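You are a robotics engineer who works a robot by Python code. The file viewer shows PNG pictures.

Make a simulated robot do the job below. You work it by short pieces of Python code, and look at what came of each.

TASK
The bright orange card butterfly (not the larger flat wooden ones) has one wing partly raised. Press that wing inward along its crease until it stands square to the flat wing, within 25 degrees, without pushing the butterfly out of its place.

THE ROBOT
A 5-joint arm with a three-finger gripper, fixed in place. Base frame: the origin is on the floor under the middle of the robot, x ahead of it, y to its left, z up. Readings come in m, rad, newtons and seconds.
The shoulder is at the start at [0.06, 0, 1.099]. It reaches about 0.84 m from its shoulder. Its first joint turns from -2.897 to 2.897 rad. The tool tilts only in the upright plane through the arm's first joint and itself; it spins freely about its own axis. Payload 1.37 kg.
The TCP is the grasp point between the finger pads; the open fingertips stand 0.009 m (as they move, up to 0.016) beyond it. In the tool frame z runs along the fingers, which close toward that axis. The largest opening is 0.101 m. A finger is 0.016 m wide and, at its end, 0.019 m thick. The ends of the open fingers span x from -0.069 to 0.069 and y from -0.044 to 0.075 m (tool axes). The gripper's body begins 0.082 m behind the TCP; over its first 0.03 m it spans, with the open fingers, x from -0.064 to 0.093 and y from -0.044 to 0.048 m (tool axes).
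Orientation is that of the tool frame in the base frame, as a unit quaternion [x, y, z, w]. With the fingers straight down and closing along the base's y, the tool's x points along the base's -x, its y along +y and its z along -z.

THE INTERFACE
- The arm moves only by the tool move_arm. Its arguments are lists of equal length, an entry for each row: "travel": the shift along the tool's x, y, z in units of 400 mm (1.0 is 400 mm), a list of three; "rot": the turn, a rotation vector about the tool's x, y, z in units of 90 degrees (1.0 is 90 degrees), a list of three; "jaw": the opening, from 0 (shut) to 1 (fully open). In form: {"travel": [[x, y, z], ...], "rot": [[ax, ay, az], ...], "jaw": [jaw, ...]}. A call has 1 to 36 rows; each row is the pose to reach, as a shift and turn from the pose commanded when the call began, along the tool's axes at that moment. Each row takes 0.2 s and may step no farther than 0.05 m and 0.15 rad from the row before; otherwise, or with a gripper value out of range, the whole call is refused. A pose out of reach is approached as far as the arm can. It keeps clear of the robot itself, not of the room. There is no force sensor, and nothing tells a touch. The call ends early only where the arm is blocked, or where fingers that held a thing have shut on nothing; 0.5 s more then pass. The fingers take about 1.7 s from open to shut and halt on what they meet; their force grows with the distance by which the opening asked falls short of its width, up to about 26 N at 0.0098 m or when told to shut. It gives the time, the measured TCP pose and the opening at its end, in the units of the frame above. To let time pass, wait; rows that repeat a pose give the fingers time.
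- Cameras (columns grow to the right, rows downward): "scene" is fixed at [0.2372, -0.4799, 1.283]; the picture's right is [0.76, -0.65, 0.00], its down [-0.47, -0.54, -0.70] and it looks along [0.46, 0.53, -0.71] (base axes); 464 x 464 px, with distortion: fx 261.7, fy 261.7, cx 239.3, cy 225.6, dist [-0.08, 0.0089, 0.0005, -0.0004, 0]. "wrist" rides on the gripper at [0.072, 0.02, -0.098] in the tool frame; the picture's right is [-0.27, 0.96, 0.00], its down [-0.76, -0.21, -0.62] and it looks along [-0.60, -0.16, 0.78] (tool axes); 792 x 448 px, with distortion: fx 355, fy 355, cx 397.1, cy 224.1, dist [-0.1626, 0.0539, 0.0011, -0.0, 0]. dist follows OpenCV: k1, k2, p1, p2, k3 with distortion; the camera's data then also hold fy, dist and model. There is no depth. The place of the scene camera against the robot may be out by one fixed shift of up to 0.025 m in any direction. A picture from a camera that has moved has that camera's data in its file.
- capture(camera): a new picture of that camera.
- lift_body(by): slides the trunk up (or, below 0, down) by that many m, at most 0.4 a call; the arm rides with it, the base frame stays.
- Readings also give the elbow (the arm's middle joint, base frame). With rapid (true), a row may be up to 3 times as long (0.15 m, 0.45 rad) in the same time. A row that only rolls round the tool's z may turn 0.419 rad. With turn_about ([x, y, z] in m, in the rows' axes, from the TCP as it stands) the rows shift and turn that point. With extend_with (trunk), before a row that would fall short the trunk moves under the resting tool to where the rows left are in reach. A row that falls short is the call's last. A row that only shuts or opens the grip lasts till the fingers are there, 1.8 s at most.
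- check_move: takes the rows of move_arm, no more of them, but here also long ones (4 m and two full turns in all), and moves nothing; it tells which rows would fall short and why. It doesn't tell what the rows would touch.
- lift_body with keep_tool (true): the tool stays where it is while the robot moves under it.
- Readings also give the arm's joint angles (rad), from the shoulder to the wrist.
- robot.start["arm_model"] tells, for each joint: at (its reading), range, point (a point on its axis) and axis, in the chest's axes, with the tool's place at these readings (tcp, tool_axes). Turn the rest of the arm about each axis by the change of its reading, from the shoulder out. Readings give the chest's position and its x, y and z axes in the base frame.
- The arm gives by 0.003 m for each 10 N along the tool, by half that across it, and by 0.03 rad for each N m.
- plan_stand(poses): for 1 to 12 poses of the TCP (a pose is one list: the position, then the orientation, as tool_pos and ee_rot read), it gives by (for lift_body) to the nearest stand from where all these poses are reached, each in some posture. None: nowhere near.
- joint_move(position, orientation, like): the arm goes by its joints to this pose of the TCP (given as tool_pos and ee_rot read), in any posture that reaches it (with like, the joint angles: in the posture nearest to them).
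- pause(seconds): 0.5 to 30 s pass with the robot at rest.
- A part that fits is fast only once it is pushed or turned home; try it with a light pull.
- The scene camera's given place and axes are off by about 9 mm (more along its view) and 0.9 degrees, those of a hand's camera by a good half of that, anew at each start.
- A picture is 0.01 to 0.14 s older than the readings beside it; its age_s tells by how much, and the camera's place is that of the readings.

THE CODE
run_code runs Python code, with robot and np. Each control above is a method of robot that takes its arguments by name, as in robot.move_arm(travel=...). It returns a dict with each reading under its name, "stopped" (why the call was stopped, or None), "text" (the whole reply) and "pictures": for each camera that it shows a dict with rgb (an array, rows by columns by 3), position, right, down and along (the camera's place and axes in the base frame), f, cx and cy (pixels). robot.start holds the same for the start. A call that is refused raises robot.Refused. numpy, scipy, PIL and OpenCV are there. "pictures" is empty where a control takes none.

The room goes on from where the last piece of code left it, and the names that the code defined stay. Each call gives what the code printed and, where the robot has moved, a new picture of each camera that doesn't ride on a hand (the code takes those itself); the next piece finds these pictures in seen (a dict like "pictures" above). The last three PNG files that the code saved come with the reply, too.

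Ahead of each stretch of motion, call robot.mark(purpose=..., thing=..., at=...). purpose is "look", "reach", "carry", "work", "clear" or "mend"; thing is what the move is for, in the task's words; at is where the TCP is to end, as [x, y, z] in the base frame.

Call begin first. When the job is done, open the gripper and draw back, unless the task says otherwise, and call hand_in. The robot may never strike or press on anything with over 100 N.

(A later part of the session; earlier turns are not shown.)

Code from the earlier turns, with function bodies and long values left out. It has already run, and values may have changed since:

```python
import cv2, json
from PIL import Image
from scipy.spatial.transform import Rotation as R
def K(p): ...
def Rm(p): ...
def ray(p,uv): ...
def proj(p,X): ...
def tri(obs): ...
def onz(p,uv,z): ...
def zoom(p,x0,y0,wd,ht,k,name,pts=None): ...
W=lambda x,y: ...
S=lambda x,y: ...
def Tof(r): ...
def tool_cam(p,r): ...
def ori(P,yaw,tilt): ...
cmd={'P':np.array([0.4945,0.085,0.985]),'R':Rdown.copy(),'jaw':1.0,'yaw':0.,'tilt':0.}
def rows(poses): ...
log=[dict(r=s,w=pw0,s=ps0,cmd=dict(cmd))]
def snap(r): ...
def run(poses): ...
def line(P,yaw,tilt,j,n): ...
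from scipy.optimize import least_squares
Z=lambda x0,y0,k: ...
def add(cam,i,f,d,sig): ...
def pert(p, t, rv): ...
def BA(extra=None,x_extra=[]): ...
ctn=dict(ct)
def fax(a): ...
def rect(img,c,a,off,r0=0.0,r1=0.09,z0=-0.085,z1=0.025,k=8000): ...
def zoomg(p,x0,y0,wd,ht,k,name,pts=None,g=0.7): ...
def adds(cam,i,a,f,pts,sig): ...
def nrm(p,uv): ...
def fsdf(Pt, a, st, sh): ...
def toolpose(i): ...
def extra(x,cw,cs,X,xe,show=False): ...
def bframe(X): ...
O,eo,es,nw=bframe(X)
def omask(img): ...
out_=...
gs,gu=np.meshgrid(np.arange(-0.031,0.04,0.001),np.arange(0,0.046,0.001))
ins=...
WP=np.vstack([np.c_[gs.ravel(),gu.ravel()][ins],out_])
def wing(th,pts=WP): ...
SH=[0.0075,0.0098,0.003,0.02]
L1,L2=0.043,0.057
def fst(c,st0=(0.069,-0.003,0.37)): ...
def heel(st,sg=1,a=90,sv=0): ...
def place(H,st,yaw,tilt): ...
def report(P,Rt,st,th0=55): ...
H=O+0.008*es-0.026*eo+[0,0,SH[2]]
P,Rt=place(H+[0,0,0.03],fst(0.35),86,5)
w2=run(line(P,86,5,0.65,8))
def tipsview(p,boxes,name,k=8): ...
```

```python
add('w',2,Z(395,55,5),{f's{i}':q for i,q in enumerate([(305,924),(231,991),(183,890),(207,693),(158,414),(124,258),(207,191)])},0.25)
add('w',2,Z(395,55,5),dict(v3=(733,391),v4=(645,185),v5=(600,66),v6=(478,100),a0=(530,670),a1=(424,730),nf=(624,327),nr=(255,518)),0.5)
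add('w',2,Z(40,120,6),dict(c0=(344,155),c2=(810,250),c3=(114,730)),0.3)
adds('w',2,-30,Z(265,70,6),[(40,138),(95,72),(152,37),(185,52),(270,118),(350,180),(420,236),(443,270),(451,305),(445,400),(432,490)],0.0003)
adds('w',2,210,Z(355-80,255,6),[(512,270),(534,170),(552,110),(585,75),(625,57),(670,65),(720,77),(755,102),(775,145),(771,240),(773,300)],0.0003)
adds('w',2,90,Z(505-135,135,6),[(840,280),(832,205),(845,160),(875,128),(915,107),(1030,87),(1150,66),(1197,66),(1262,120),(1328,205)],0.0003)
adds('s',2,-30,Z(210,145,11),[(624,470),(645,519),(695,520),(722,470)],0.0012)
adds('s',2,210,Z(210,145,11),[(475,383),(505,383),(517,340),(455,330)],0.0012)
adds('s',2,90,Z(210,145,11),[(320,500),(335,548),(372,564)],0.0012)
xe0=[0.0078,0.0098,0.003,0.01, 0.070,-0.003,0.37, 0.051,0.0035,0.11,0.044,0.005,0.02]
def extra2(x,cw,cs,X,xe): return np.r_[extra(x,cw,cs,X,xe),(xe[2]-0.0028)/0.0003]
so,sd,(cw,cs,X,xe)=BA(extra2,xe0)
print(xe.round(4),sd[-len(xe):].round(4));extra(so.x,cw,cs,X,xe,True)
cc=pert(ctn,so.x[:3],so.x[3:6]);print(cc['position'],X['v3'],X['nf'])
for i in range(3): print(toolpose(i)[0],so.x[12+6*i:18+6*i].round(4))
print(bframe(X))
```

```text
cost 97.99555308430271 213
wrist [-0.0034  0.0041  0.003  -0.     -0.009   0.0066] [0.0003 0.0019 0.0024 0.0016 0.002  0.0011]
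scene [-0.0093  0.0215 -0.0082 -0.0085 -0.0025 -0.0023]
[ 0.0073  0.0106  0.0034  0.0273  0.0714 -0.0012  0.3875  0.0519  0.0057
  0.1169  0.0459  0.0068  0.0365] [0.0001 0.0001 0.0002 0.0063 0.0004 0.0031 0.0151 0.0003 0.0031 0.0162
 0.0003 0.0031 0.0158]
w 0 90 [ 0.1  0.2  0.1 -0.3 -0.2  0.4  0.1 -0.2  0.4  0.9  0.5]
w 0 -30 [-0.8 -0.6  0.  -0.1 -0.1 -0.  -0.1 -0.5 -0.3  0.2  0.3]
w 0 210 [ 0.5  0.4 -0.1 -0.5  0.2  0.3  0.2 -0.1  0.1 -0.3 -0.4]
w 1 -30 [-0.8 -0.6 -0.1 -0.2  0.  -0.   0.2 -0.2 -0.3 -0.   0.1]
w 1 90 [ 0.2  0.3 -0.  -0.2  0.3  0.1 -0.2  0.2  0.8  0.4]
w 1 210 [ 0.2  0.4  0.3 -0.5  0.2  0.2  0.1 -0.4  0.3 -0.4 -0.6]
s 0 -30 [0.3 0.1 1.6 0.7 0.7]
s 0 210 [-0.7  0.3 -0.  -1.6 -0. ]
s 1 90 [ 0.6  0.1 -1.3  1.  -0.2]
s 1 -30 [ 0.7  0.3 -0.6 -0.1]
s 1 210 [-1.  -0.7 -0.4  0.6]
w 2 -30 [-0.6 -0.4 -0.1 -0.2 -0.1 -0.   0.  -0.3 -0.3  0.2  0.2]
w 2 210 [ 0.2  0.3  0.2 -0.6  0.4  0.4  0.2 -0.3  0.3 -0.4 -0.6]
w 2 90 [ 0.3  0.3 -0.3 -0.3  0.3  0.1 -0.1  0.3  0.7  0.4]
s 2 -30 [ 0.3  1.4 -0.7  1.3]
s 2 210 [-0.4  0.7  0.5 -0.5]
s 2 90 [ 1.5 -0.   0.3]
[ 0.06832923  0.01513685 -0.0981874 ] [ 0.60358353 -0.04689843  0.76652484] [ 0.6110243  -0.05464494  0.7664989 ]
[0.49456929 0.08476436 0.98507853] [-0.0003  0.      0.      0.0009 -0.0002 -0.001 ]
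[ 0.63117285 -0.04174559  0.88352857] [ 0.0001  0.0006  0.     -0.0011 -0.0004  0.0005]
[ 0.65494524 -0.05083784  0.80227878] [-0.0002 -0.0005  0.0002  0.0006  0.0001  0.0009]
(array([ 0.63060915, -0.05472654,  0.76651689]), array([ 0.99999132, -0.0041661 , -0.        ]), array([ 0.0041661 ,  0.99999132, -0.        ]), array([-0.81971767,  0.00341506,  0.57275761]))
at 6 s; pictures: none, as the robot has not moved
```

```python
O,eo,es,nw=bframe(X);SH=list(xe[:4]);sts=[q for q in xe[4:].reshape(-1,3)];xcal=so.x[:6].copy();Xref=dict(X)
H=O+0.008*es-0.026*eo+[0,0,SH[2]]
P,Rt=place(H,sts[2],86,5);print(P,report(P,Rt,sts[2]))
def pose_from_cam(c):
    Rt=Rm(c).T@Rm(cc);return c['position']-Rt@cc['position'],Rt
Pv,Rv=pose_from_cam(cw[2]);off=Pv-cmd['P'];print('off',off,R.from_matrix(Rv@cmd['R'].T).as_rotvec())
Pt=P-off+[0,0,0.0035]
w3=run(line(Pt,86,5,0.65,5))
zoom(w3,0,0,792,448,2,'a.png')
zoom(log[3]['s'],210,145,80,80,11,'b.png')
```

```text
[ 0.65702468 -0.05027444  0.77763399] F-30: clr 18.6 th 55 at [-24.  29.] low 5.5 | F210: clr 12.8 th 55 at [33. 44.] low 5.4 | max 105
off [ 0.00116153 -0.00127153 -0.00097427] [-0.00202957 -0.00220922 -0.00091476]
t: 8.1
tool_pos: [0.6568, -0.0495, 0.7824]
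ee_rot: [-0.682, 0.73, -0.033, 0.029]
grip_width: 0.0644
joint angles: [0.084, 1.37, 0.0, 0.784, 0.0, 0.899, -1.587]
elbow: [0.3985, -0.0283, 1.1334]
joints allow a turn about the tool's z of: [4.538, -1.396]
trunk travel left (down, up): [-0.498, 0.092]
chest position: [0.0006, 0.0003, 1.0989]
chest axes: [[1.0, 0.0, -0.0006], [0.0, 1.0, -0.0006], [0.0006, 0.0006, 1.0]]
stopped None cmd [ 0.65586315 -0.04900291  0.78210826]
at 8 s; pictures: scene, a.png, b.png
```

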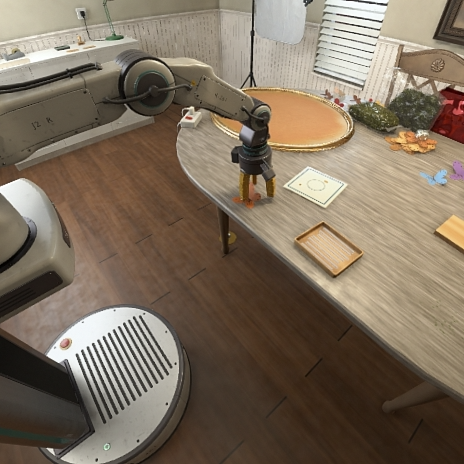

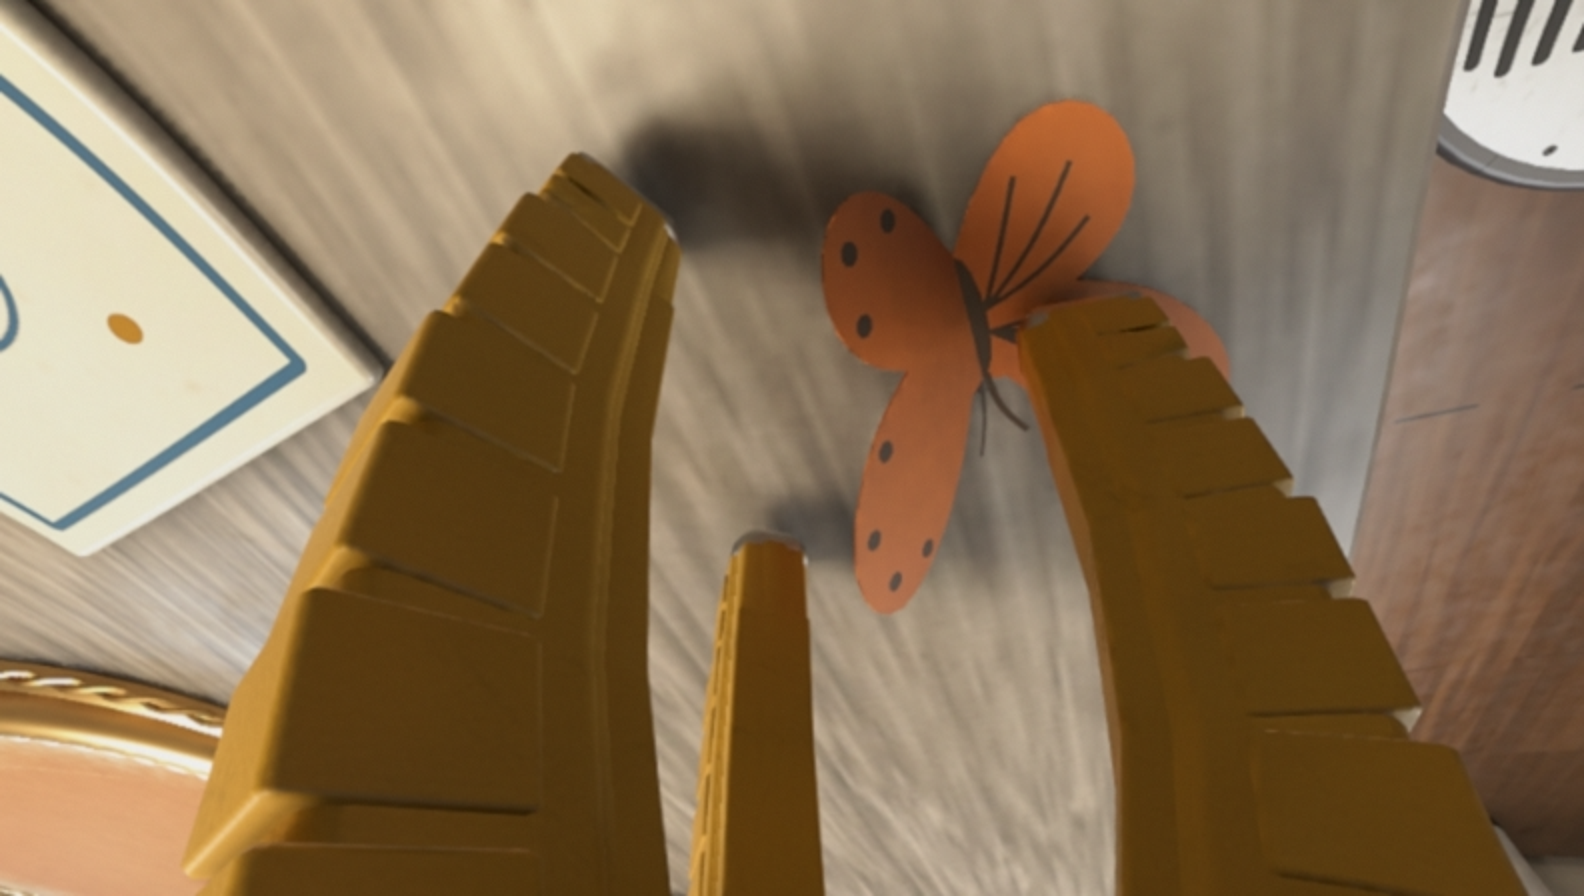

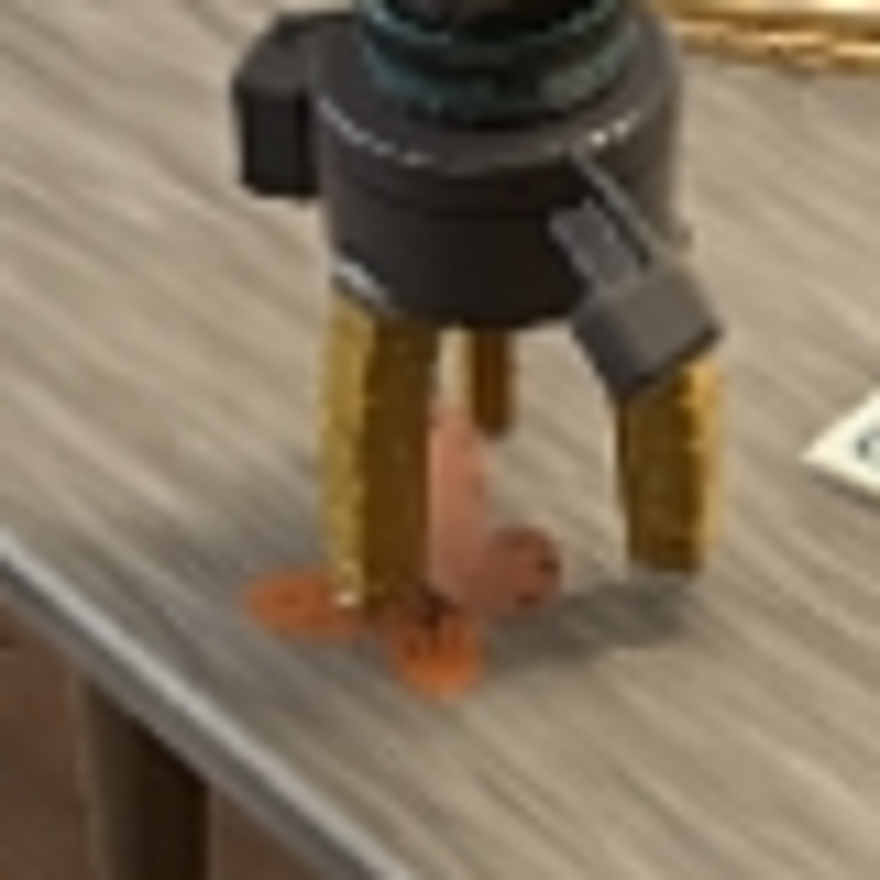

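```python
def sample(img,c,P):
    cc_=(P-c['position'])@Rm(c).T;x=cc_[...,0]/cc_[...,2];y=cc_[...,1]/cc_[...,2];q=x*x+y*y;d=c['dist']
    f=1+d[0]*q+d[1]*q*q;xx=x*f+2*d[2]*x*y+d[3]*(q+2*x*x);yy=y*f+d[2]*(q+2*y*y)+2*d[3]*x*y
    return cv2.remap(img,(xx*c['f']+c['cx']).astype('f4'),(yy*c['f']+c['cy']).astype('f4'),cv2.INTER_CUBIC)
def top(img,c,C,hx,hy,k):
    xx,yy=np.meshgrid(np.arange(-int(hx*k),int(hx*k)+1)/k,np.arange(-int(hy*k),int(hy*k)+1)/k)
    return sample(img,c,C+np.stack([xx,-yy,0*xx],-1))
def track(i,c,n,h=0.003,sr=0.004,k=10000,ref=2):
    ch=2 if n=='c0' else 0
    if n[0]=='c':h=0.006
    a=top(log[ref]['w']['rgb'],cw[ref],Xref[n],h,h,k)[...,ch].astype('f4');b=top(log[i]['w']['rgb'],c,Xref[n],h+sr,h+sr,k)[...,ch].astype('f4')
    m=cv2.matchTemplate(b,a,cv2.TM_CCOEFF_NORMED);y,x=np.unravel_index(m.argmax(),m.shape);sc=m.max();xf,yf=float(x),float(y)
    if 0<x<m.shape[1]-1 and 0<y<m.shape[0]-1:
        xf+=0.5*(m[y,x-1]-m[y,x+1])/(m[y,x-1]-2*sc+m[y,x+1]);yf+=0.5*(m[y-1,x]-m[y+1,x])/(m[y-1,x]-2*sc+m[y+1,x])
    dd=np.array([xf-(m.shape[1]-1)/2,-(yf-(m.shape[0]-1)/2),0])/k
    return proj(c,Xref[n]+dd)[0],sc,dd
cams={i:cw[i] for i in range(3)}
def pnp(i,names=('c0','c2','c3','v4','v5','v6','a0')):
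    c0=pert(log[i]['w'],xcal[:3],xcal[3:]);c=c0
    for it in range(2):
        t={n:track(i,c,n) for n in names};t={n:v for n,v in t.items() if v[1]>0.8}
        f=lambda x:np.r_[np.concatenate([(proj(pert(c0,x[:3],x[3:]),Xref[n])[0]-t[n][0])/0.25 for n in t]),x[:3]/0.002,x[3:]/0.002]
        r=least_squares(f,np.zeros(6),x_scale=0.001);c=pert(c0,r.x[:3],r.x[3:])
    cams[i]=c;Pv,Rv=pose_from_cam(c);cm=log[i]['cmd']
    print(i,{n:round(float(v[1]),2) for n,v in t.items()},'cost %.1f'%r.cost,'\n  P',Pv.round(4),'off',((Pv-cm['P'])*1000).round(2),'rot',(R.from_matrix(Rv@cm['R'].T).as_rotvec()*1000).round(1),'read-cmd',((np.array(log[i]['r']['tool_pos'])-cm['P'])*1000).round(1),'cam-cmd',((toolpose(i)[0]-cm['P'])*1000).round(1))
    return Pv,Rv
def topview(i,st,name=None,k=8000):
    C=O+[0.01,0,0];im=top(log[i]['w']['rgb'],cams[i],C,0.07,0.06,k);im=(255*(im/255.)**0.7).astype('u1');Pv,Rv=pose_from_cam(cams[i])
    for a in(90,-30,210):
        q=np.array([Pv+Rv@heel(st,sg,a,sv) for sg,sv in((1.45,1.8),(1.45,-1.8),(-1.45,-1.8),(-1.45,1.8))])-C
        cv2.polylines(im,[np.c_[(q[:,0]+0.07)*k,(0.06-q[:,1])*k].astype('i4')],True,(0,0,255),1)
    Image.fromarray(im).save(name)
pnp(2);Pv,Rv=pnp(3);print('heel',Pv+Rv@heel(sts[2])-O-[0,0,SH[2]])
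topview(2,sts[2],'a.png');topview(3,sts[2],'b.png')
```

```text
2 {'c0': 1.0, 'c2': 1.0, 'c3': 1.0, 'v4': 1.0, 'v5': 1.0, 'v6': 1.0, 'a0': 1.0} cost 0.2 
  P [ 0.655  -0.0512  0.8018] off [ 1.16 -1.26 -0.99] rot [-1.9 -2.4 -1. ] read-cmd [-0.2 -0.5  0.1] cam-cmd [ 1.1 -0.9 -0.5]
3 {'c0': 1.0, 'c2': 1.0, 'c3': 1.0, 'v4': 0.97, 'v5': 0.99, 'v6': 0.97, 'a0': 0.94} cost 6.1 
  P [ 0.6575 -0.0501  0.7813] off [ 1.67 -1.14 -0.82] rot [-0.3 -1.6 -0.2] read-cmd [ 0.9 -0.5  0.3] cam-cmd [ 0.9 -0.8  0.7]
heel [-0.02544204  0.00825159  0.003574  ]
at 8 s; pictures: a.png, b.png
```

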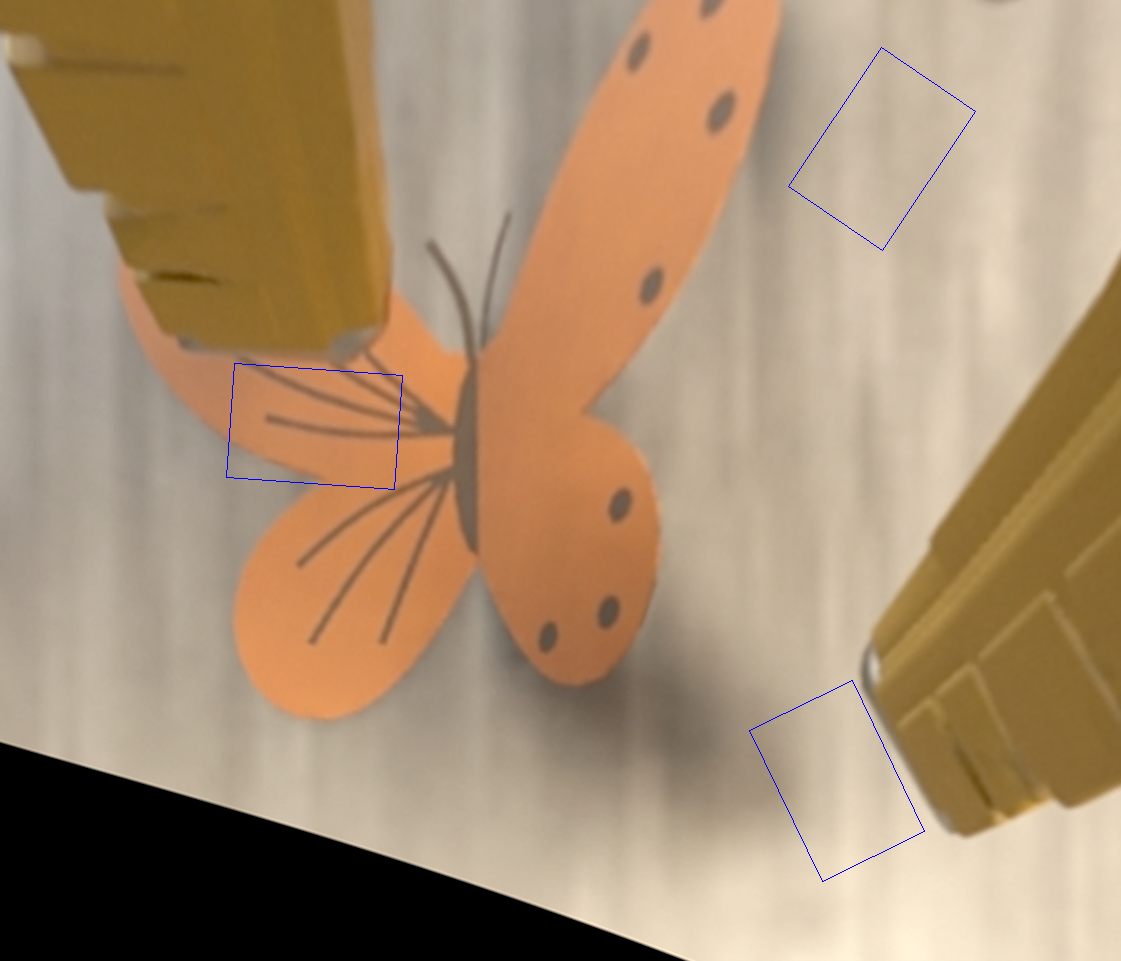

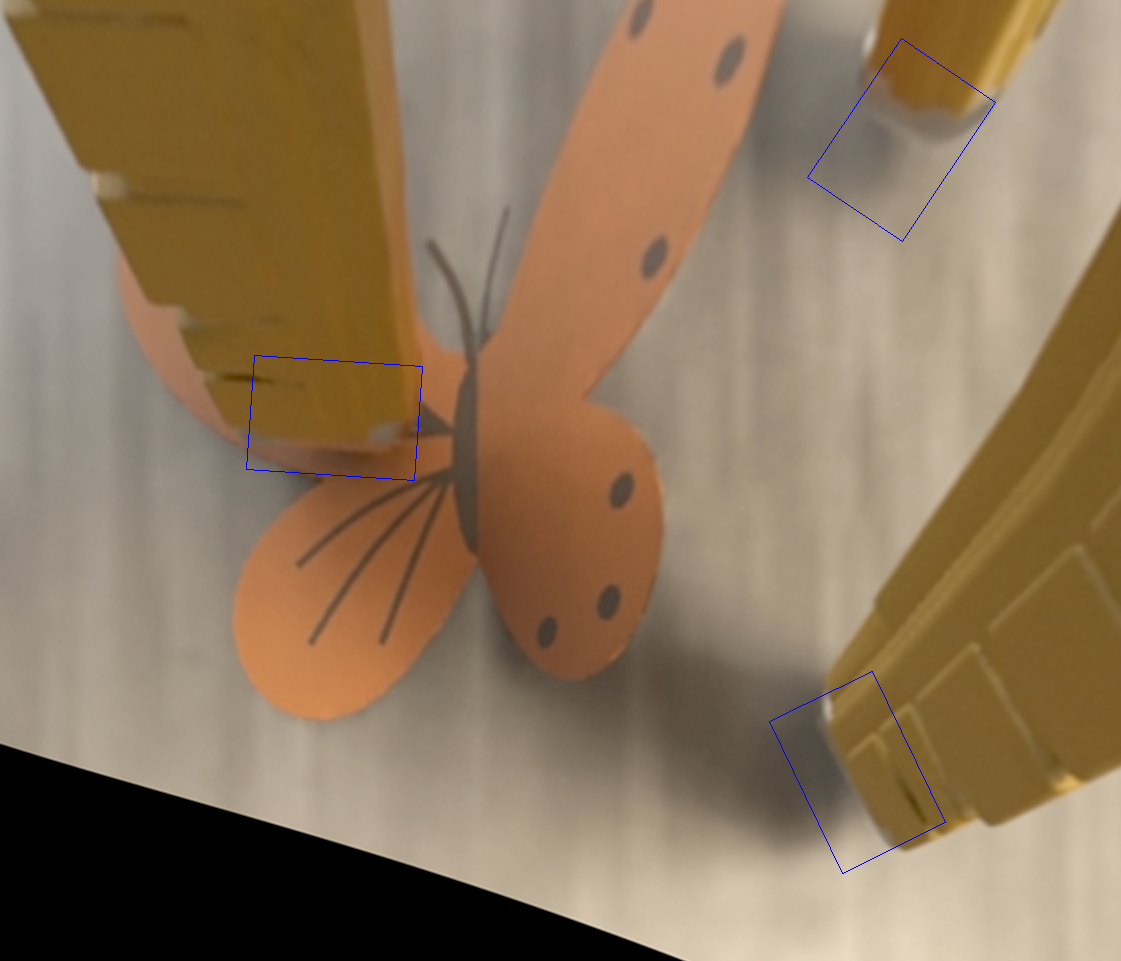

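```python
def fmodel(ph,q):
    rb,zb,l1,of=q;p1=0.3875-(0.3875-ph)/2
    return np.array([rb+l1*np.sin(p1)+L2*np.sin(ph)+of*np.cos(ph),zb+l1*np.cos(p1)+L2*np.cos(ph)-of*np.sin(ph),ph])
def fitf(sts):
    r=least_squares(lambda q:np.concatenate([(fmodel(s_[2],q)-s_)[:2] for s_ in sts])*1000,[0.03,-0.09,0.04,0.005]);print(r.x,r.fun.round(2));return r.x
fq=fitf(sts)
from scipy.optimize import brentq
rin=lambda st:st[0]-SH[1]*np.cos(st[2])
def st_of_rin(r): return fmodel(brentq(lambda ph:rin(fmodel(ph,fq))-r,-0.7,0.6),fq)
jref=[0.65,rin(sts[2]),0.052]
def st_of_jaw(j): return st_of_rin(jref[1]+(j-jref[0])*jref[2])
H=O+0.0095*es-0.026*eo+[0,0,SH[2]]
for j,tilt in((0.55,5),(0.5,6),(0.47,8),(0.44,10),(0.41,12),(0.38,14),(0.35,15.5),(0.3,17),(0.25,19),(0.2,20),(0.16,21),(0.13,22),(0.1,22)):
    st=st_of_jaw(j);P,Rt=place(H,st,84,tilt);print(j,tilt,'phi %.0f'%np.degrees(st[2]),P.round(4),report(P,Rt,st))
off=np.array([0.0015,-0.0012,-0.0009])
P,Rt=place(H-[0,0,0.0013],st_of_jaw(0.53),84,5);print(P,report(P,Rt,st_of_jaw(0.53)))
Pt=P-off;P0_=cmd['P']
ps=[]
for u,uz,j in((0.0,0.0,0.61),(0.33,0.1,0.57),(0.67,0.25,0.53),(1,0.45,0.53),(1,0.75,0.53),(1,1,0.53)):
    Q=P0_+(Pt-P0_)*np.array([max(u,0.08),max(u,0.08),uz]);ps.append((Q,86-2*u,5,j))
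robot.mark(purpose='work',thing='flat wing of the orange card butterfly',at=Pt.tolist())
w4=run(ps)
Pv,Rv=pnp(4);print('heel',Pv+Rv@heel(st_of_jaw(0.53))-O-[0,0,SH[2]])
zoom(w4,0,0,792,448,2,'a.png')
tipsview(w4,[(280,80,80,85),(360,245,55,85),(485,135,95,85)],'c.png',6)
```

```text
[ 0.03040509 -0.08745015  0.03832968  0.00532962] [ 0.01  0.   -0.02 -0.02  0.02  0.02]
0.55 5 phi -2 [ 0.6518 -0.0501  0.7783] F-30: clr 10.1 th 55 at [-24.  29.] low 5.8 | F210: clr 6.6 th 55 at [33. 44.] low 5.9 | max 107
0.5 6 phi -4 [ 0.6492 -0.0498  0.7794] F-30: clr 6.2 th 55 at [-24.  29.] low 6.7 | F210: clr 2.6 th 55 at [33. 44.] low 6.9 | max 110
0.47 8 phi -5 [ 0.6473 -0.0496  0.7809] F-30: clr 3.6 th 55 at [-24.  29.] low 8.6 | F210: clr -0.5 th 56 at [33. 44.] low 8.8 | max 112
0.44 10 phi -6 [ 0.6453 -0.0494  0.7824] F-30: clr 1.3 th 55 at [-24.  29.] low 10.3 | F210: clr -3.2 th 62 at [32. 44.] low 10.6 | max 114
0.41 12 phi -7 [ 0.6433 -0.0492  0.7836] F-30: clr -1.6 th 60 at [-20.  30.] low 11.9 | F210: clr -5.6 th 67 at [32. 44.] low 12.2 | max 116
0.38 14 phi -9 [ 0.6413 -0.049   0.7848] F-30: clr -4.1 th 67 at [-20.  30.] low 13.3 | F210: clr -7.8 th 72 at [32. 44.] low 13.6 | max 118
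0.35 15.5 phi -10 [ 0.6394 -0.0488  0.7854] F-30: clr -5.8 th 73 at [-18.  30.] low 14.0 | F210: clr -7.6 th 76 at [31. 44.] low 14.4 | max 120
0.3 17 phi -12 [ 0.6365 -0.0485  0.7857] F-30: clr -7.4 th 81 at [-16.  30.] low 14.2 | F210: clr -7.6 th 82 at [30. 44.] low 14.6 | max 122
0.25 19 phi -14 [ 0.6334 -0.0482  0.786 ] F-30: clr -6.4 th 89 at [-15.  30.] low 14.6 | F210: clr -7.5 th 88 at [30. 44.] low 15.0 | max 125
0.2 20 phi -16 [ 0.6306 -0.0479  0.7856] F-30: clr -4.6 th 97 at [-12.  30.] low 14.0 | F210: clr -7.0 th 94 at [28. 45.] low 14.4 | max 127
0.16 21 phi -18 [ 0.6284 -0.0477  0.7852] F-30: clr -3.3 th 103 at [-10.  28.] low 13.5 | F210: clr -5.3 th 99 at [28. 45.] low 13.9 | max 128
0.13 22 phi -19 [ 0.6267 -0.0475  0.785 ] F-30: clr -1.7 th 108 at [-6. 19.] low 13.2 | F210: clr -4.0 th 102 at [28. 45.] low 13.6 | max 129
0.1 22 phi -20 [ 0.6252 -0.0474  0.7843] F-30: clr -0.4 th 115 at [-4. 18.] low 12.3 | F210: clr -3.3 th 108 at [19. 18.] low 12.7 | max 129
[ 0.65083898 -0.04998476  0.77714255] F-30: clr 8.5 th 55 at [-24.  29.] low 4.5 | F210: clr 5.0 th 55 at [33. 44.] low 4.6 | max 109
t: 9.9
tool_pos: [0.6507, -0.0493, 0.7806]
ee_rot: [-0.669, 0.742, -0.031, 0.029]
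grip_width: 0.0527
joint angles: [0.084, 1.346, 0.0, 0.853, 0.0, 0.855, -1.552]
elbow: [0.3979, -0.0281, 1.1429]
joints allow a turn about the tool's z of: [4.538, -1.396]
trunk travel left (down, up): [-0.498, 0.092]
chest position: [0.0005, 0.0003, 1.0989]
chest axes: [[1.0, 0.0, -0.0004], [0.0, 1.0, -0.0006], [0.0004, 0.0006, 1.0]]
stopped None cmd [ 0.64933898 -0.04878476  0.77804255]
4 {'c0': 1.0, 'c2': 1.0, 'c3': 1.0, 'v4': 0.96, 'v5': 0.98, 'v6': 0.96, 'a0': 0.81} cost 15.8 
  P [ 0.6505 -0.0496  0.7789] off [ 1.19 -0.86  0.82] rot [ 1.2  1.1 -0.1] read-cmd [ 1.4 -0.5  2.6] cam-cmd [ 1.4 -0.6  1.3]
heel [-0.02627505  0.00996136  0.00047525]
at 10 s; pictures: scene, a.png, c.png
```

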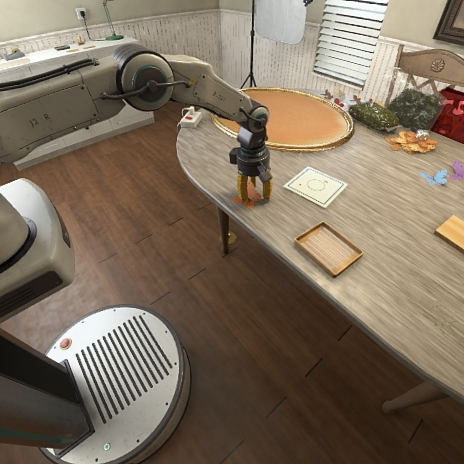

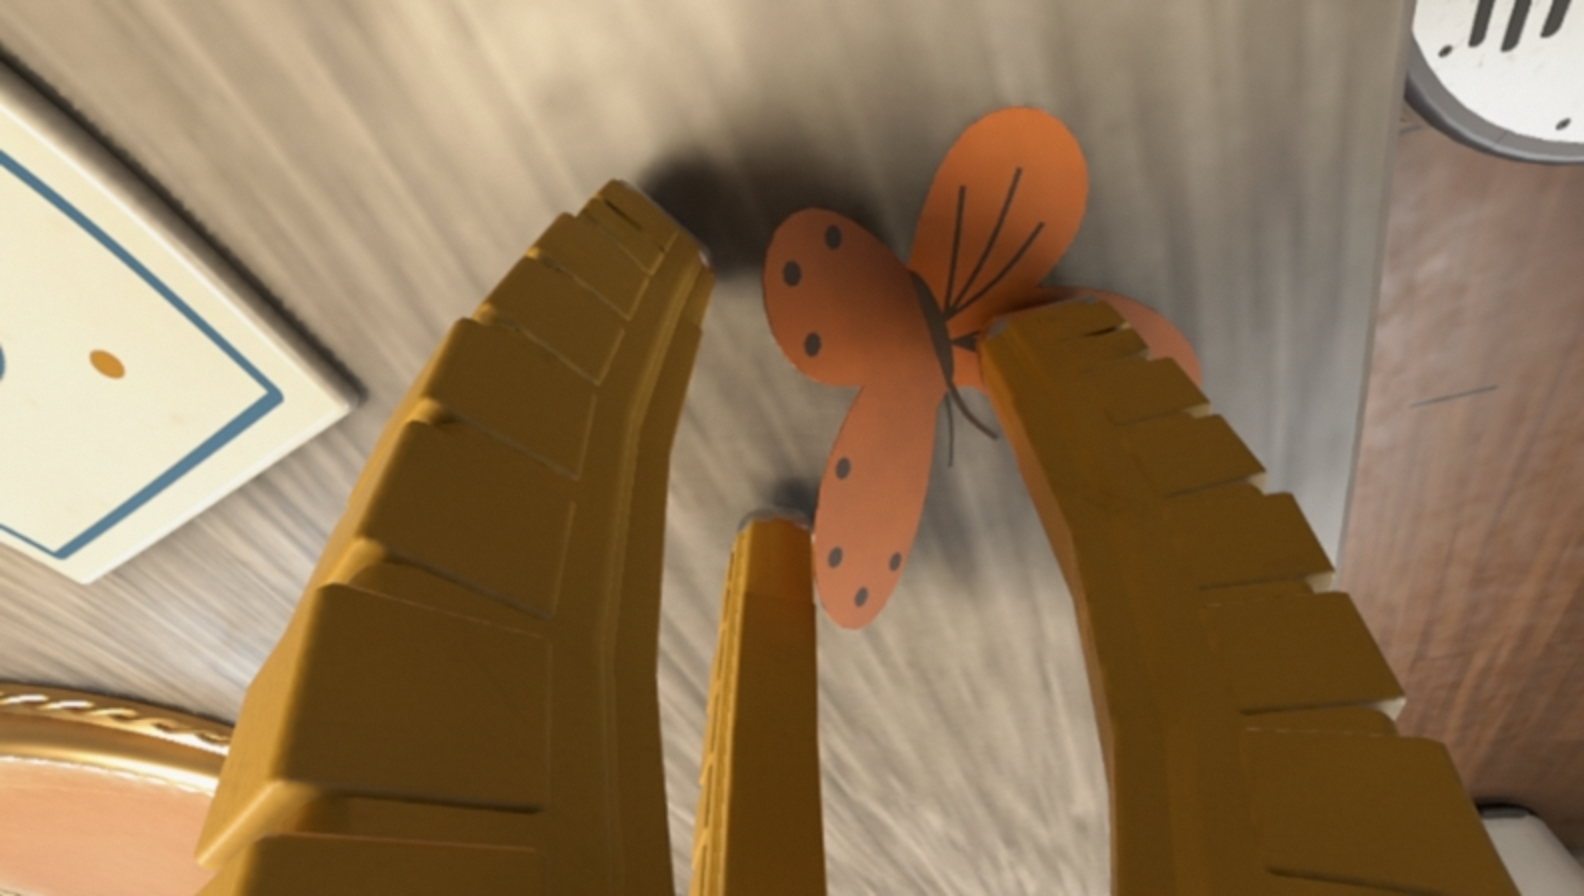

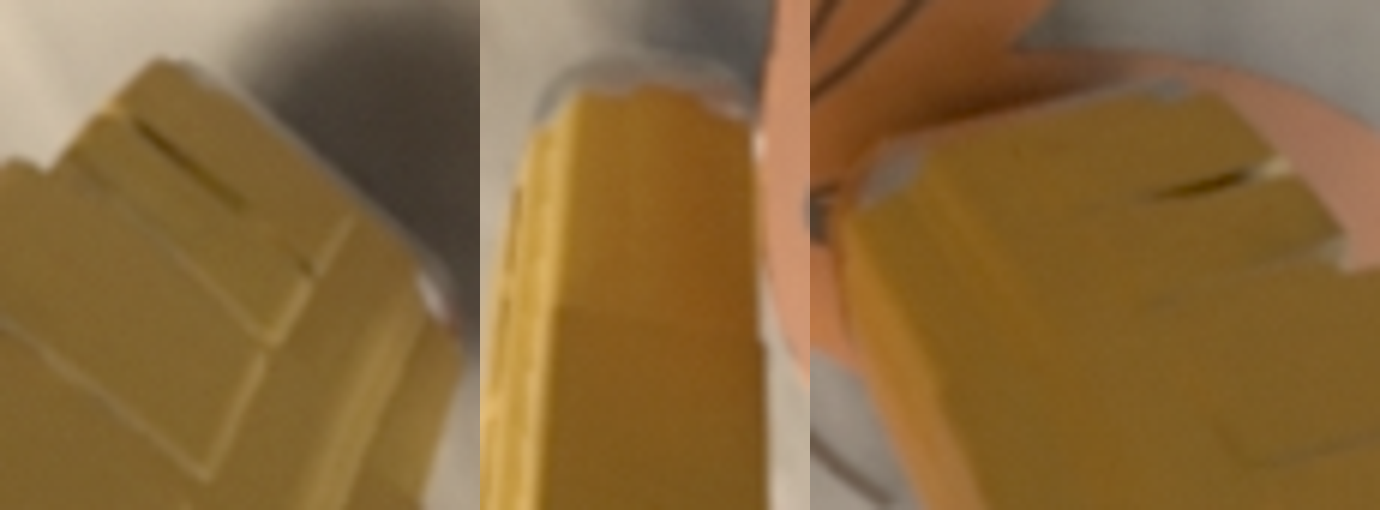

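```python
def fitfinger(i,a,f,pts,st0):
    uv=np.array([f(*q) for q in pts]);d=nrm(log[i]['w'],uv)@Rm(cc);o=cc['position'];u,v=fax(a)
    def res(st):
        c=st[0]*u+[0,0,st[1]];t=(d@(c-o))[:,None]+np.linspace(-0.035,0.015,501)
        return fsdf(o+t[...,None]*d[:,None],a,st,SH).min(1)*1000
    r=least_squares(lambda x:res(fmodel(x[0],fq)),[st0[2]]);st=fmodel(r.x[0],fq)
    print(a,st.round(4),'rin %.2f'%(rin(st)*1000),'pred %.2f'%(rin(st0)*1000),r.fun.round(1));return st
st0=st_of_jaw(0.53)
fitfinger(4,-30,Z(280,80,6),[(62,152),(125,88),(188,59),(220,75),(290,138),(370,210),(435,270),(452,305),(458,335),(450,410),(435,490)],st0)
fitfinger(4,210,Z(360-80,245,6),[(498,270),(520,170),(537,100),(572,66),(612,48),(660,56),(715,66),(748,95),(760,300)],st0)
fitfinger(4,90,Z(485-135,135,6),[(845,290),(838,230),(848,185),(872,155),(910,135),(1030,106),(1150,78),(1185,76),(1255,128),(1325,207)],st0)
zoomg(w4,370,45,200,280,4,'a.png')
topview(4,st0,'b.png')
```

```text
-30 [ 0.0387  0.0076 -0.0578] rin 28.13 pred 29.01 [-0.5 -0.2  0.1 -0.  -0.1 -0.2 -0.3 -0.7 -0.5  0.1  0.3]
210 [ 0.0389  0.0076 -0.0553] rin 28.32 pred 29.01 [ 0.2  0.2  0.4 -0.5  0.3  0.3  0.3 -0.4 -0.8]
90 [ 0.0392  0.0075 -0.0515] rin 28.61 pred 29.01 [ 0.5  0.4 -0.2 -0.2  0.2  0.1 -0.   0.3  0.6  0.2]
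at 10 s; pictures: a.png, b.png
```

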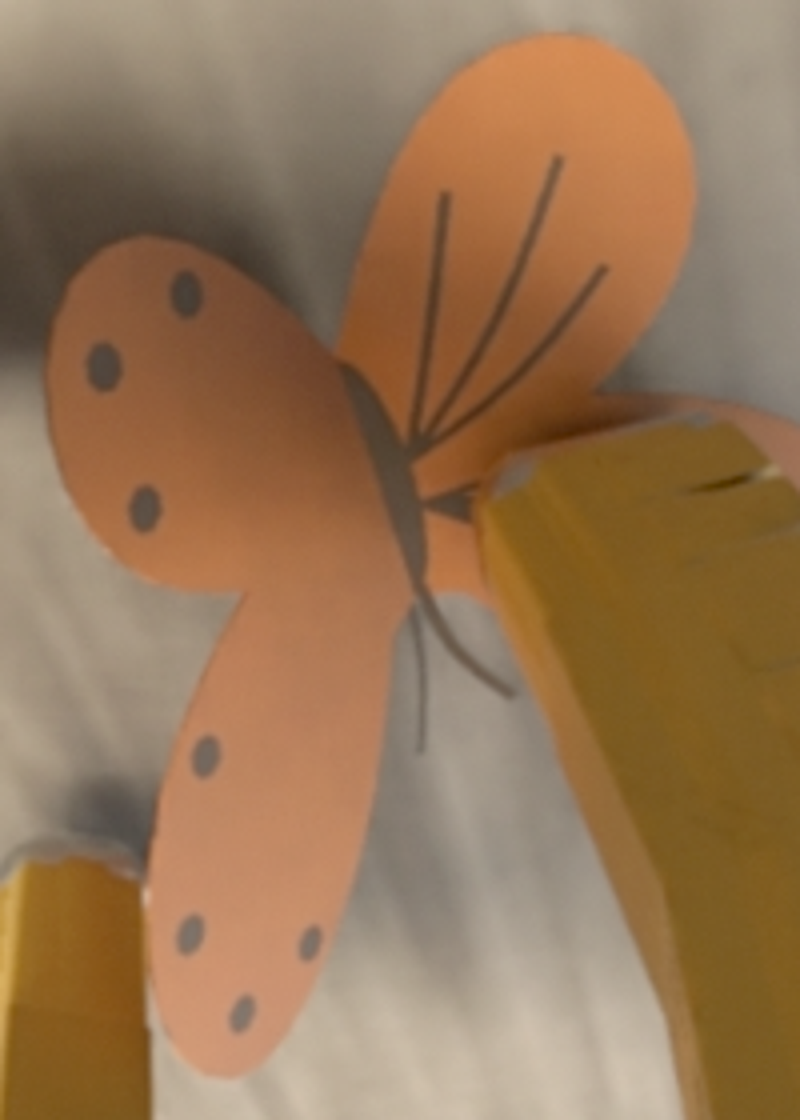

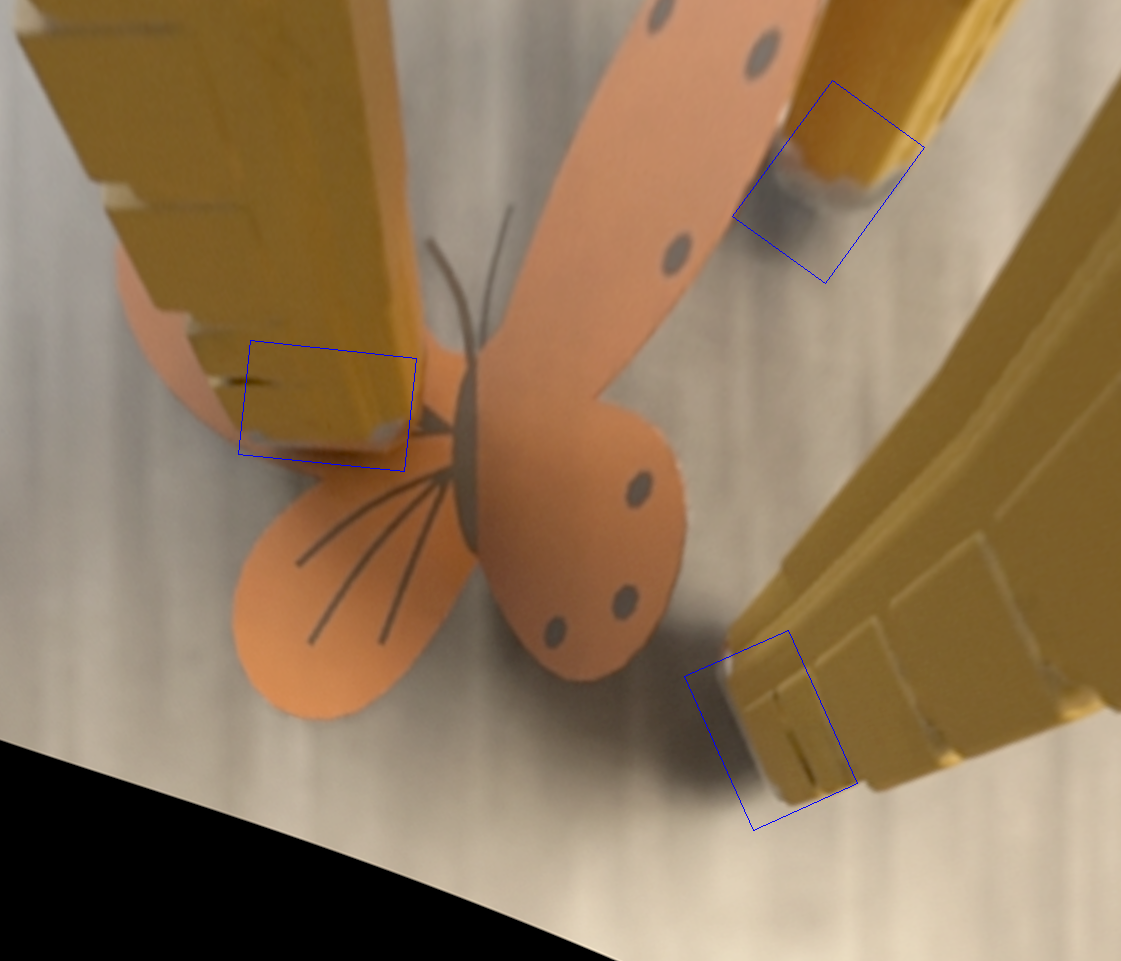

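```python
jref=[0.53,0.0283,0.055]
def fold(js,ts,dH=(0,0,0),yaw=84):
    st0=st_of_jaw(cmd['jaw']);Hc=cmd['P']+cmd['R']@heel(st0);lean0=np.radians(cmd['tilt'])-st0[2]
    J=[cmd['jaw']]+list(js);T=[cmd['tilt']]+list(ts);ps=[];n=len(js)
    for k in range(n+1):
        st=st_of_jaw(J[k]);Hk=Hc-eo*SH[2]*(np.radians(T[k])-st[2]-lean0)+np.array(dH)*k/n
        P,Rt=place(Hk,st,yaw,T[k]);ps.append((P,yaw,T[k],J[min(k+1,n)]))
    return ps
ps=fold(0.53-0.0325*np.arange(1,7),[6,8,10,12,13.7,15],dH=(0,0,0.0002))
for q in ps: print(q[0].round(4),q[1:])
print(robot.check_move(**rows(ps))['text'])
robot.mark(purpose='work',thing='raised wing of the orange card butterfly',at=ps[-1][0].tolist())
w5=run(ps)
Pv,Rv=pnp(5);print('heel',Pv+Rv@heel(st_of_jaw(cmd['jaw']))-O-[0,0,SH[2]])
zoom(w5,0,0,792,448,2,'a.png')
topview(5,st_of_jaw(cmd['jaw']),'b.png')
tipsview(w5,[(305,100,80,85),(365,230,55,85),(455,140,95,85)],'c.png',6)
```

```text
[ 0.6493 -0.0488  0.778 ] (84, 5, np.float64(0.49750000000000005))
[ 0.6473 -0.0486  0.779 ] (84, 6, np.float64(0.465))
[ 0.645  -0.0484  0.7805] (84, 8, np.float64(0.4325))
[ 0.6426 -0.0482  0.7819] (84, 10, np.float64(0.4))
[ 0.6402 -0.0479  0.7831] (84, 12, np.float64(0.36750000000000005))
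[ 0.6379 -0.0477  0.784 ] (84, 13.7, np.float64(0.335))
[ 0.6356 -0.0475  0.7844] (84, 15, np.float64(0.335))
every row is in reach
t: 11.8
tool_pos: [0.638, -0.0477, 0.7854]
ee_rot: [-0.664, 0.737, -0.094, 0.087]
grip_width: 0.0331
joint angles: [0.084, 1.178, 0.0, 1.283, 0.0, 0.422, -1.552]
elbow: [0.3843, -0.0287, 1.194]
joints allow a turn about the tool's z of: [4.538, -1.396]
trunk travel left (down, up): [-0.498, 0.092]
chest position: [0.0004, 0.0003, 1.0989]
chest axes: [[1.0, 0.0, -0.0004], [0.0, 1.0, -0.0006], [0.0004, 0.0006, 1.0]]
stopped None cmd [ 0.63562804 -0.04749968  0.78444756]
5 {'c0': 1.0, 'c2': 1.0, 'c3': 0.98, 'v5': 0.88} cost 54.5 
  P [ 0.636  -0.0476  0.7877] off [ 0.35 -0.06  3.25] rot [ -1.   11.  -11.2] read-cmd [ 2.4 -0.2  1. ] cam-cmd [ 0.9 -1.6  0.8]
heel [-0.02760549  0.01103614  0.0033496 ]
at 12 s; pictures: scene, a.png, b.png, c.png
```

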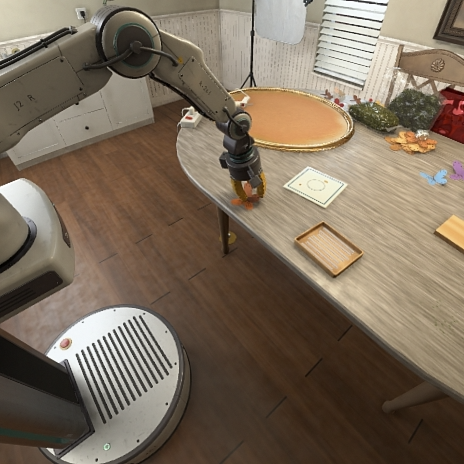

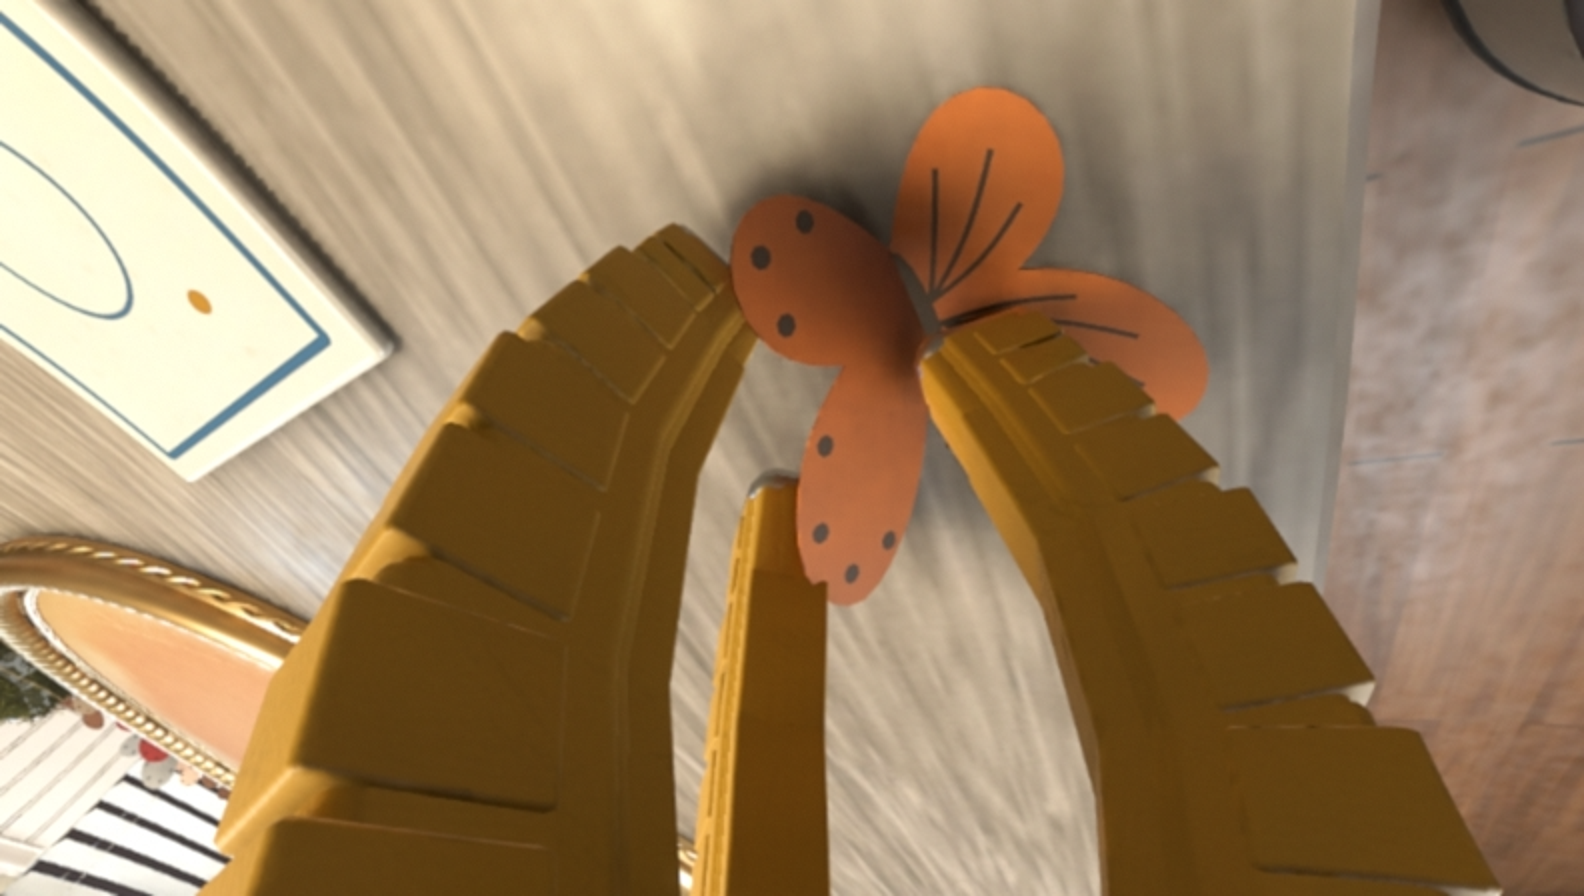

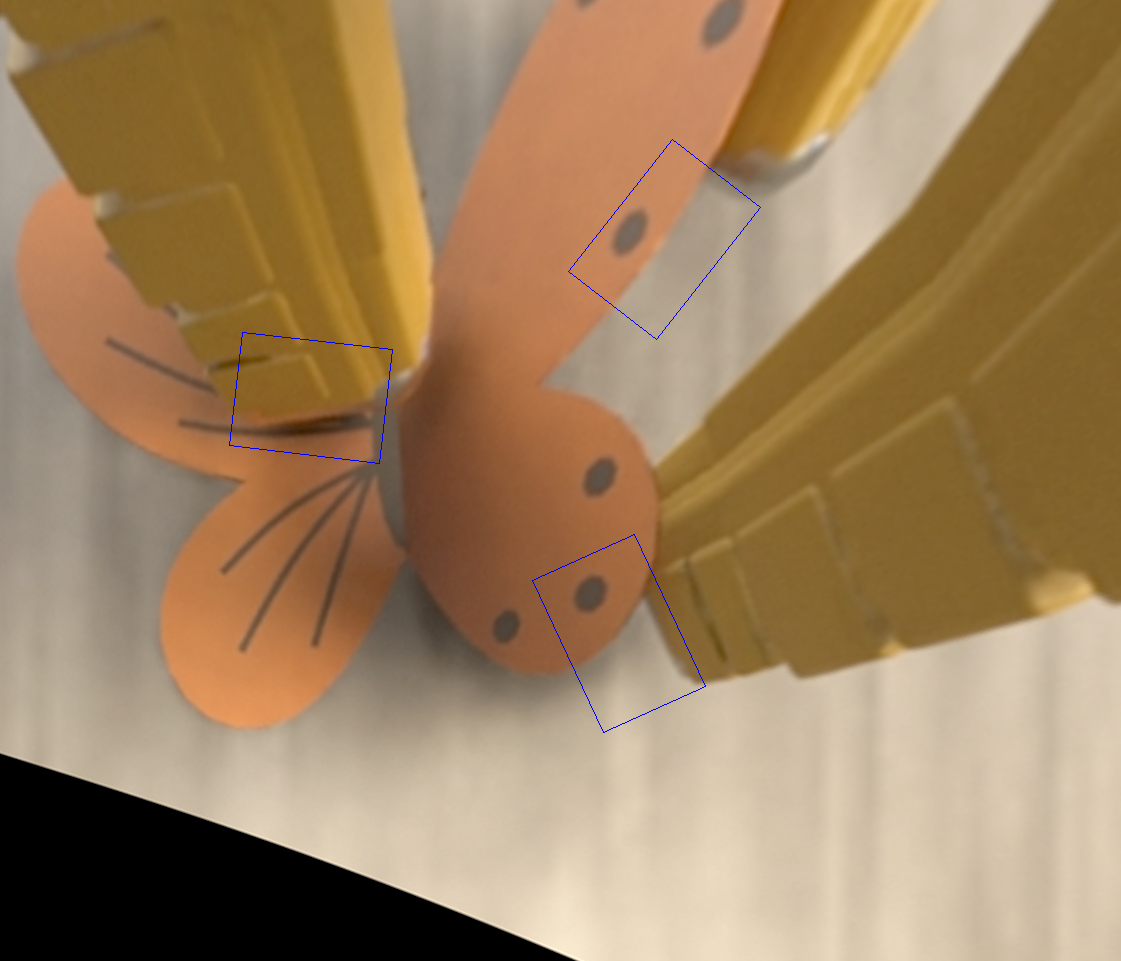

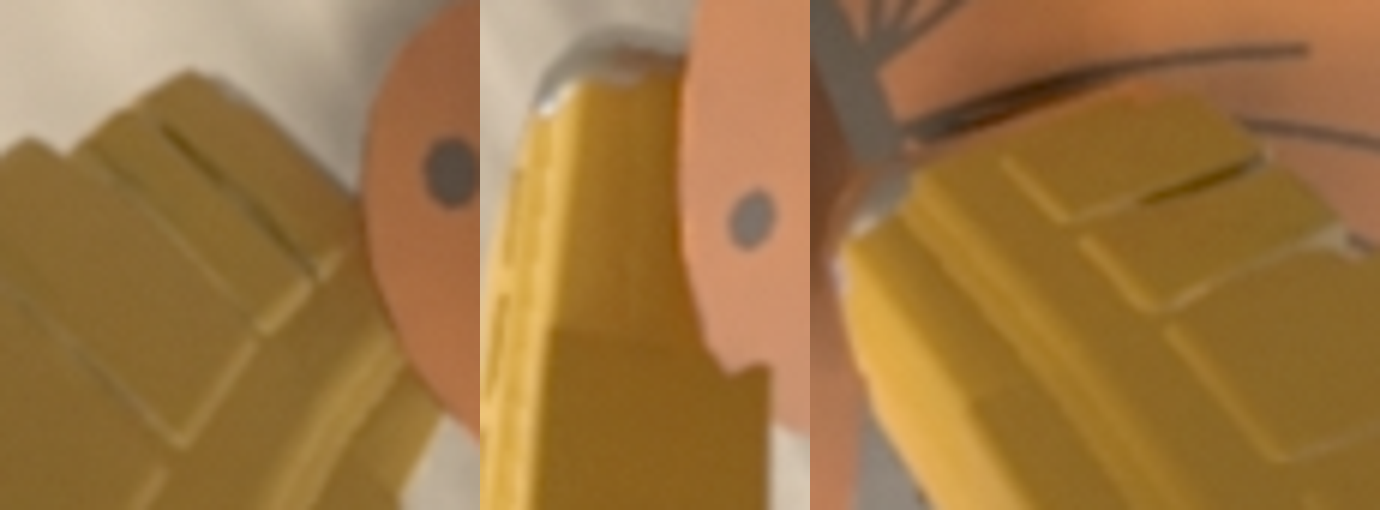

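```python
for i in (2,3,4,5):
    Pv,Rv=pnp(i,('c0','c2','c3'))
    print('heel',(Pv+Rv@heel(st_of_jaw(log[i]['cmd']['jaw']))-O-[0,0,SH[2]]).round(4))
st0=st_of_jaw(0.335)
fitfinger(5,-30,Z(305,100,6),[(85,138),(150,92),(222,76),(250,98),(300,147),(350,192),(432,425),(405,485)],st0)
fitfinger(5,210,Z(365-80,230,6),[(497,270),(520,160),(540,80),(580,42),(620,24),(670,32)],st0)
fitfinger(5,90,Z(455-135,140,6),[(870,400),(842,330),(833,265),(845,200),(880,165),(1000,125),(1130,82),(1240,132),(1320,200)],st0)
zoomg(w5,355,40,250,270,4,'a.png')
zoomg(log[5]['s'],210,145,80,80,11,'b.png')
```

```text
2 {'c0': 1.0, 'c2': 1.0, 'c3': 1.0} cost 0.1 
  P [ 0.6551 -0.0512  0.8017] off [ 1.2  -1.3  -1.08] rot [-1.9 -2.6 -0.7] read-cmd [-0.2 -0.5  0.1] cam-cmd [ 1.1 -0.9 -0.5]
heel [-0.0276  0.0071  0.0239]
3 {'c0': 1.0, 'c2': 1.0, 'c3': 1.0} cost 1.5 
  P [ 0.6575 -0.0502  0.781 ] off [ 1.65 -1.23 -1.13] rot [-2.3 -2.9  0.4] read-cmd [ 0.9 -0.5  0.3] cam-cmd [ 0.9 -0.8  0.7]
heel [-0.0251  0.0081  0.0031]
4 {'c0': 1.0, 'c2': 1.0, 'c3': 1.0} cost 0.2 
  P [ 0.6505 -0.0495  0.7784] off [ 1.16 -0.68  0.38] rot [-2.9 -0.5 -1.2] read-cmd [ 1.4 -0.5  2.6] cam-cmd [ 1.4 -0.6  1.3]
heel [-0.0256  0.0101 -0.0001]
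5 {'c0': 1.0, 'c2': 1.0, 'c3': 0.98} cost 0.7 
  P [ 0.6382 -0.0492  0.7848] off [ 2.56 -1.68  0.36] rot [-2.6  3.1 -0.7] read-cmd [ 2.4 -0.2  1. ] cam-cmd [ 0.9 -1.6  0.8]
heel [-0.0253  0.009   0.0002]
-30 [ 0.0276  0.0076 -0.2039] rin 17.20 pred 17.57 [-0.3 -0.   0.  -0.1 -0.1  0.1 -0.2 -0.2]
210 [ 0.0269  0.0076 -0.2129] rin 16.54 pred 17.57 [ 0.  -0.   0.4 -0.7  0.2  0.3]
90 [ 0.0275  0.0076 -0.2047] rin 17.15 pred 17.57 [ 0.4  0.4  0.2 -0.4  0.1  0.   0.   0.6  0.4]
at 12 s; pictures: a.png, b.png
```

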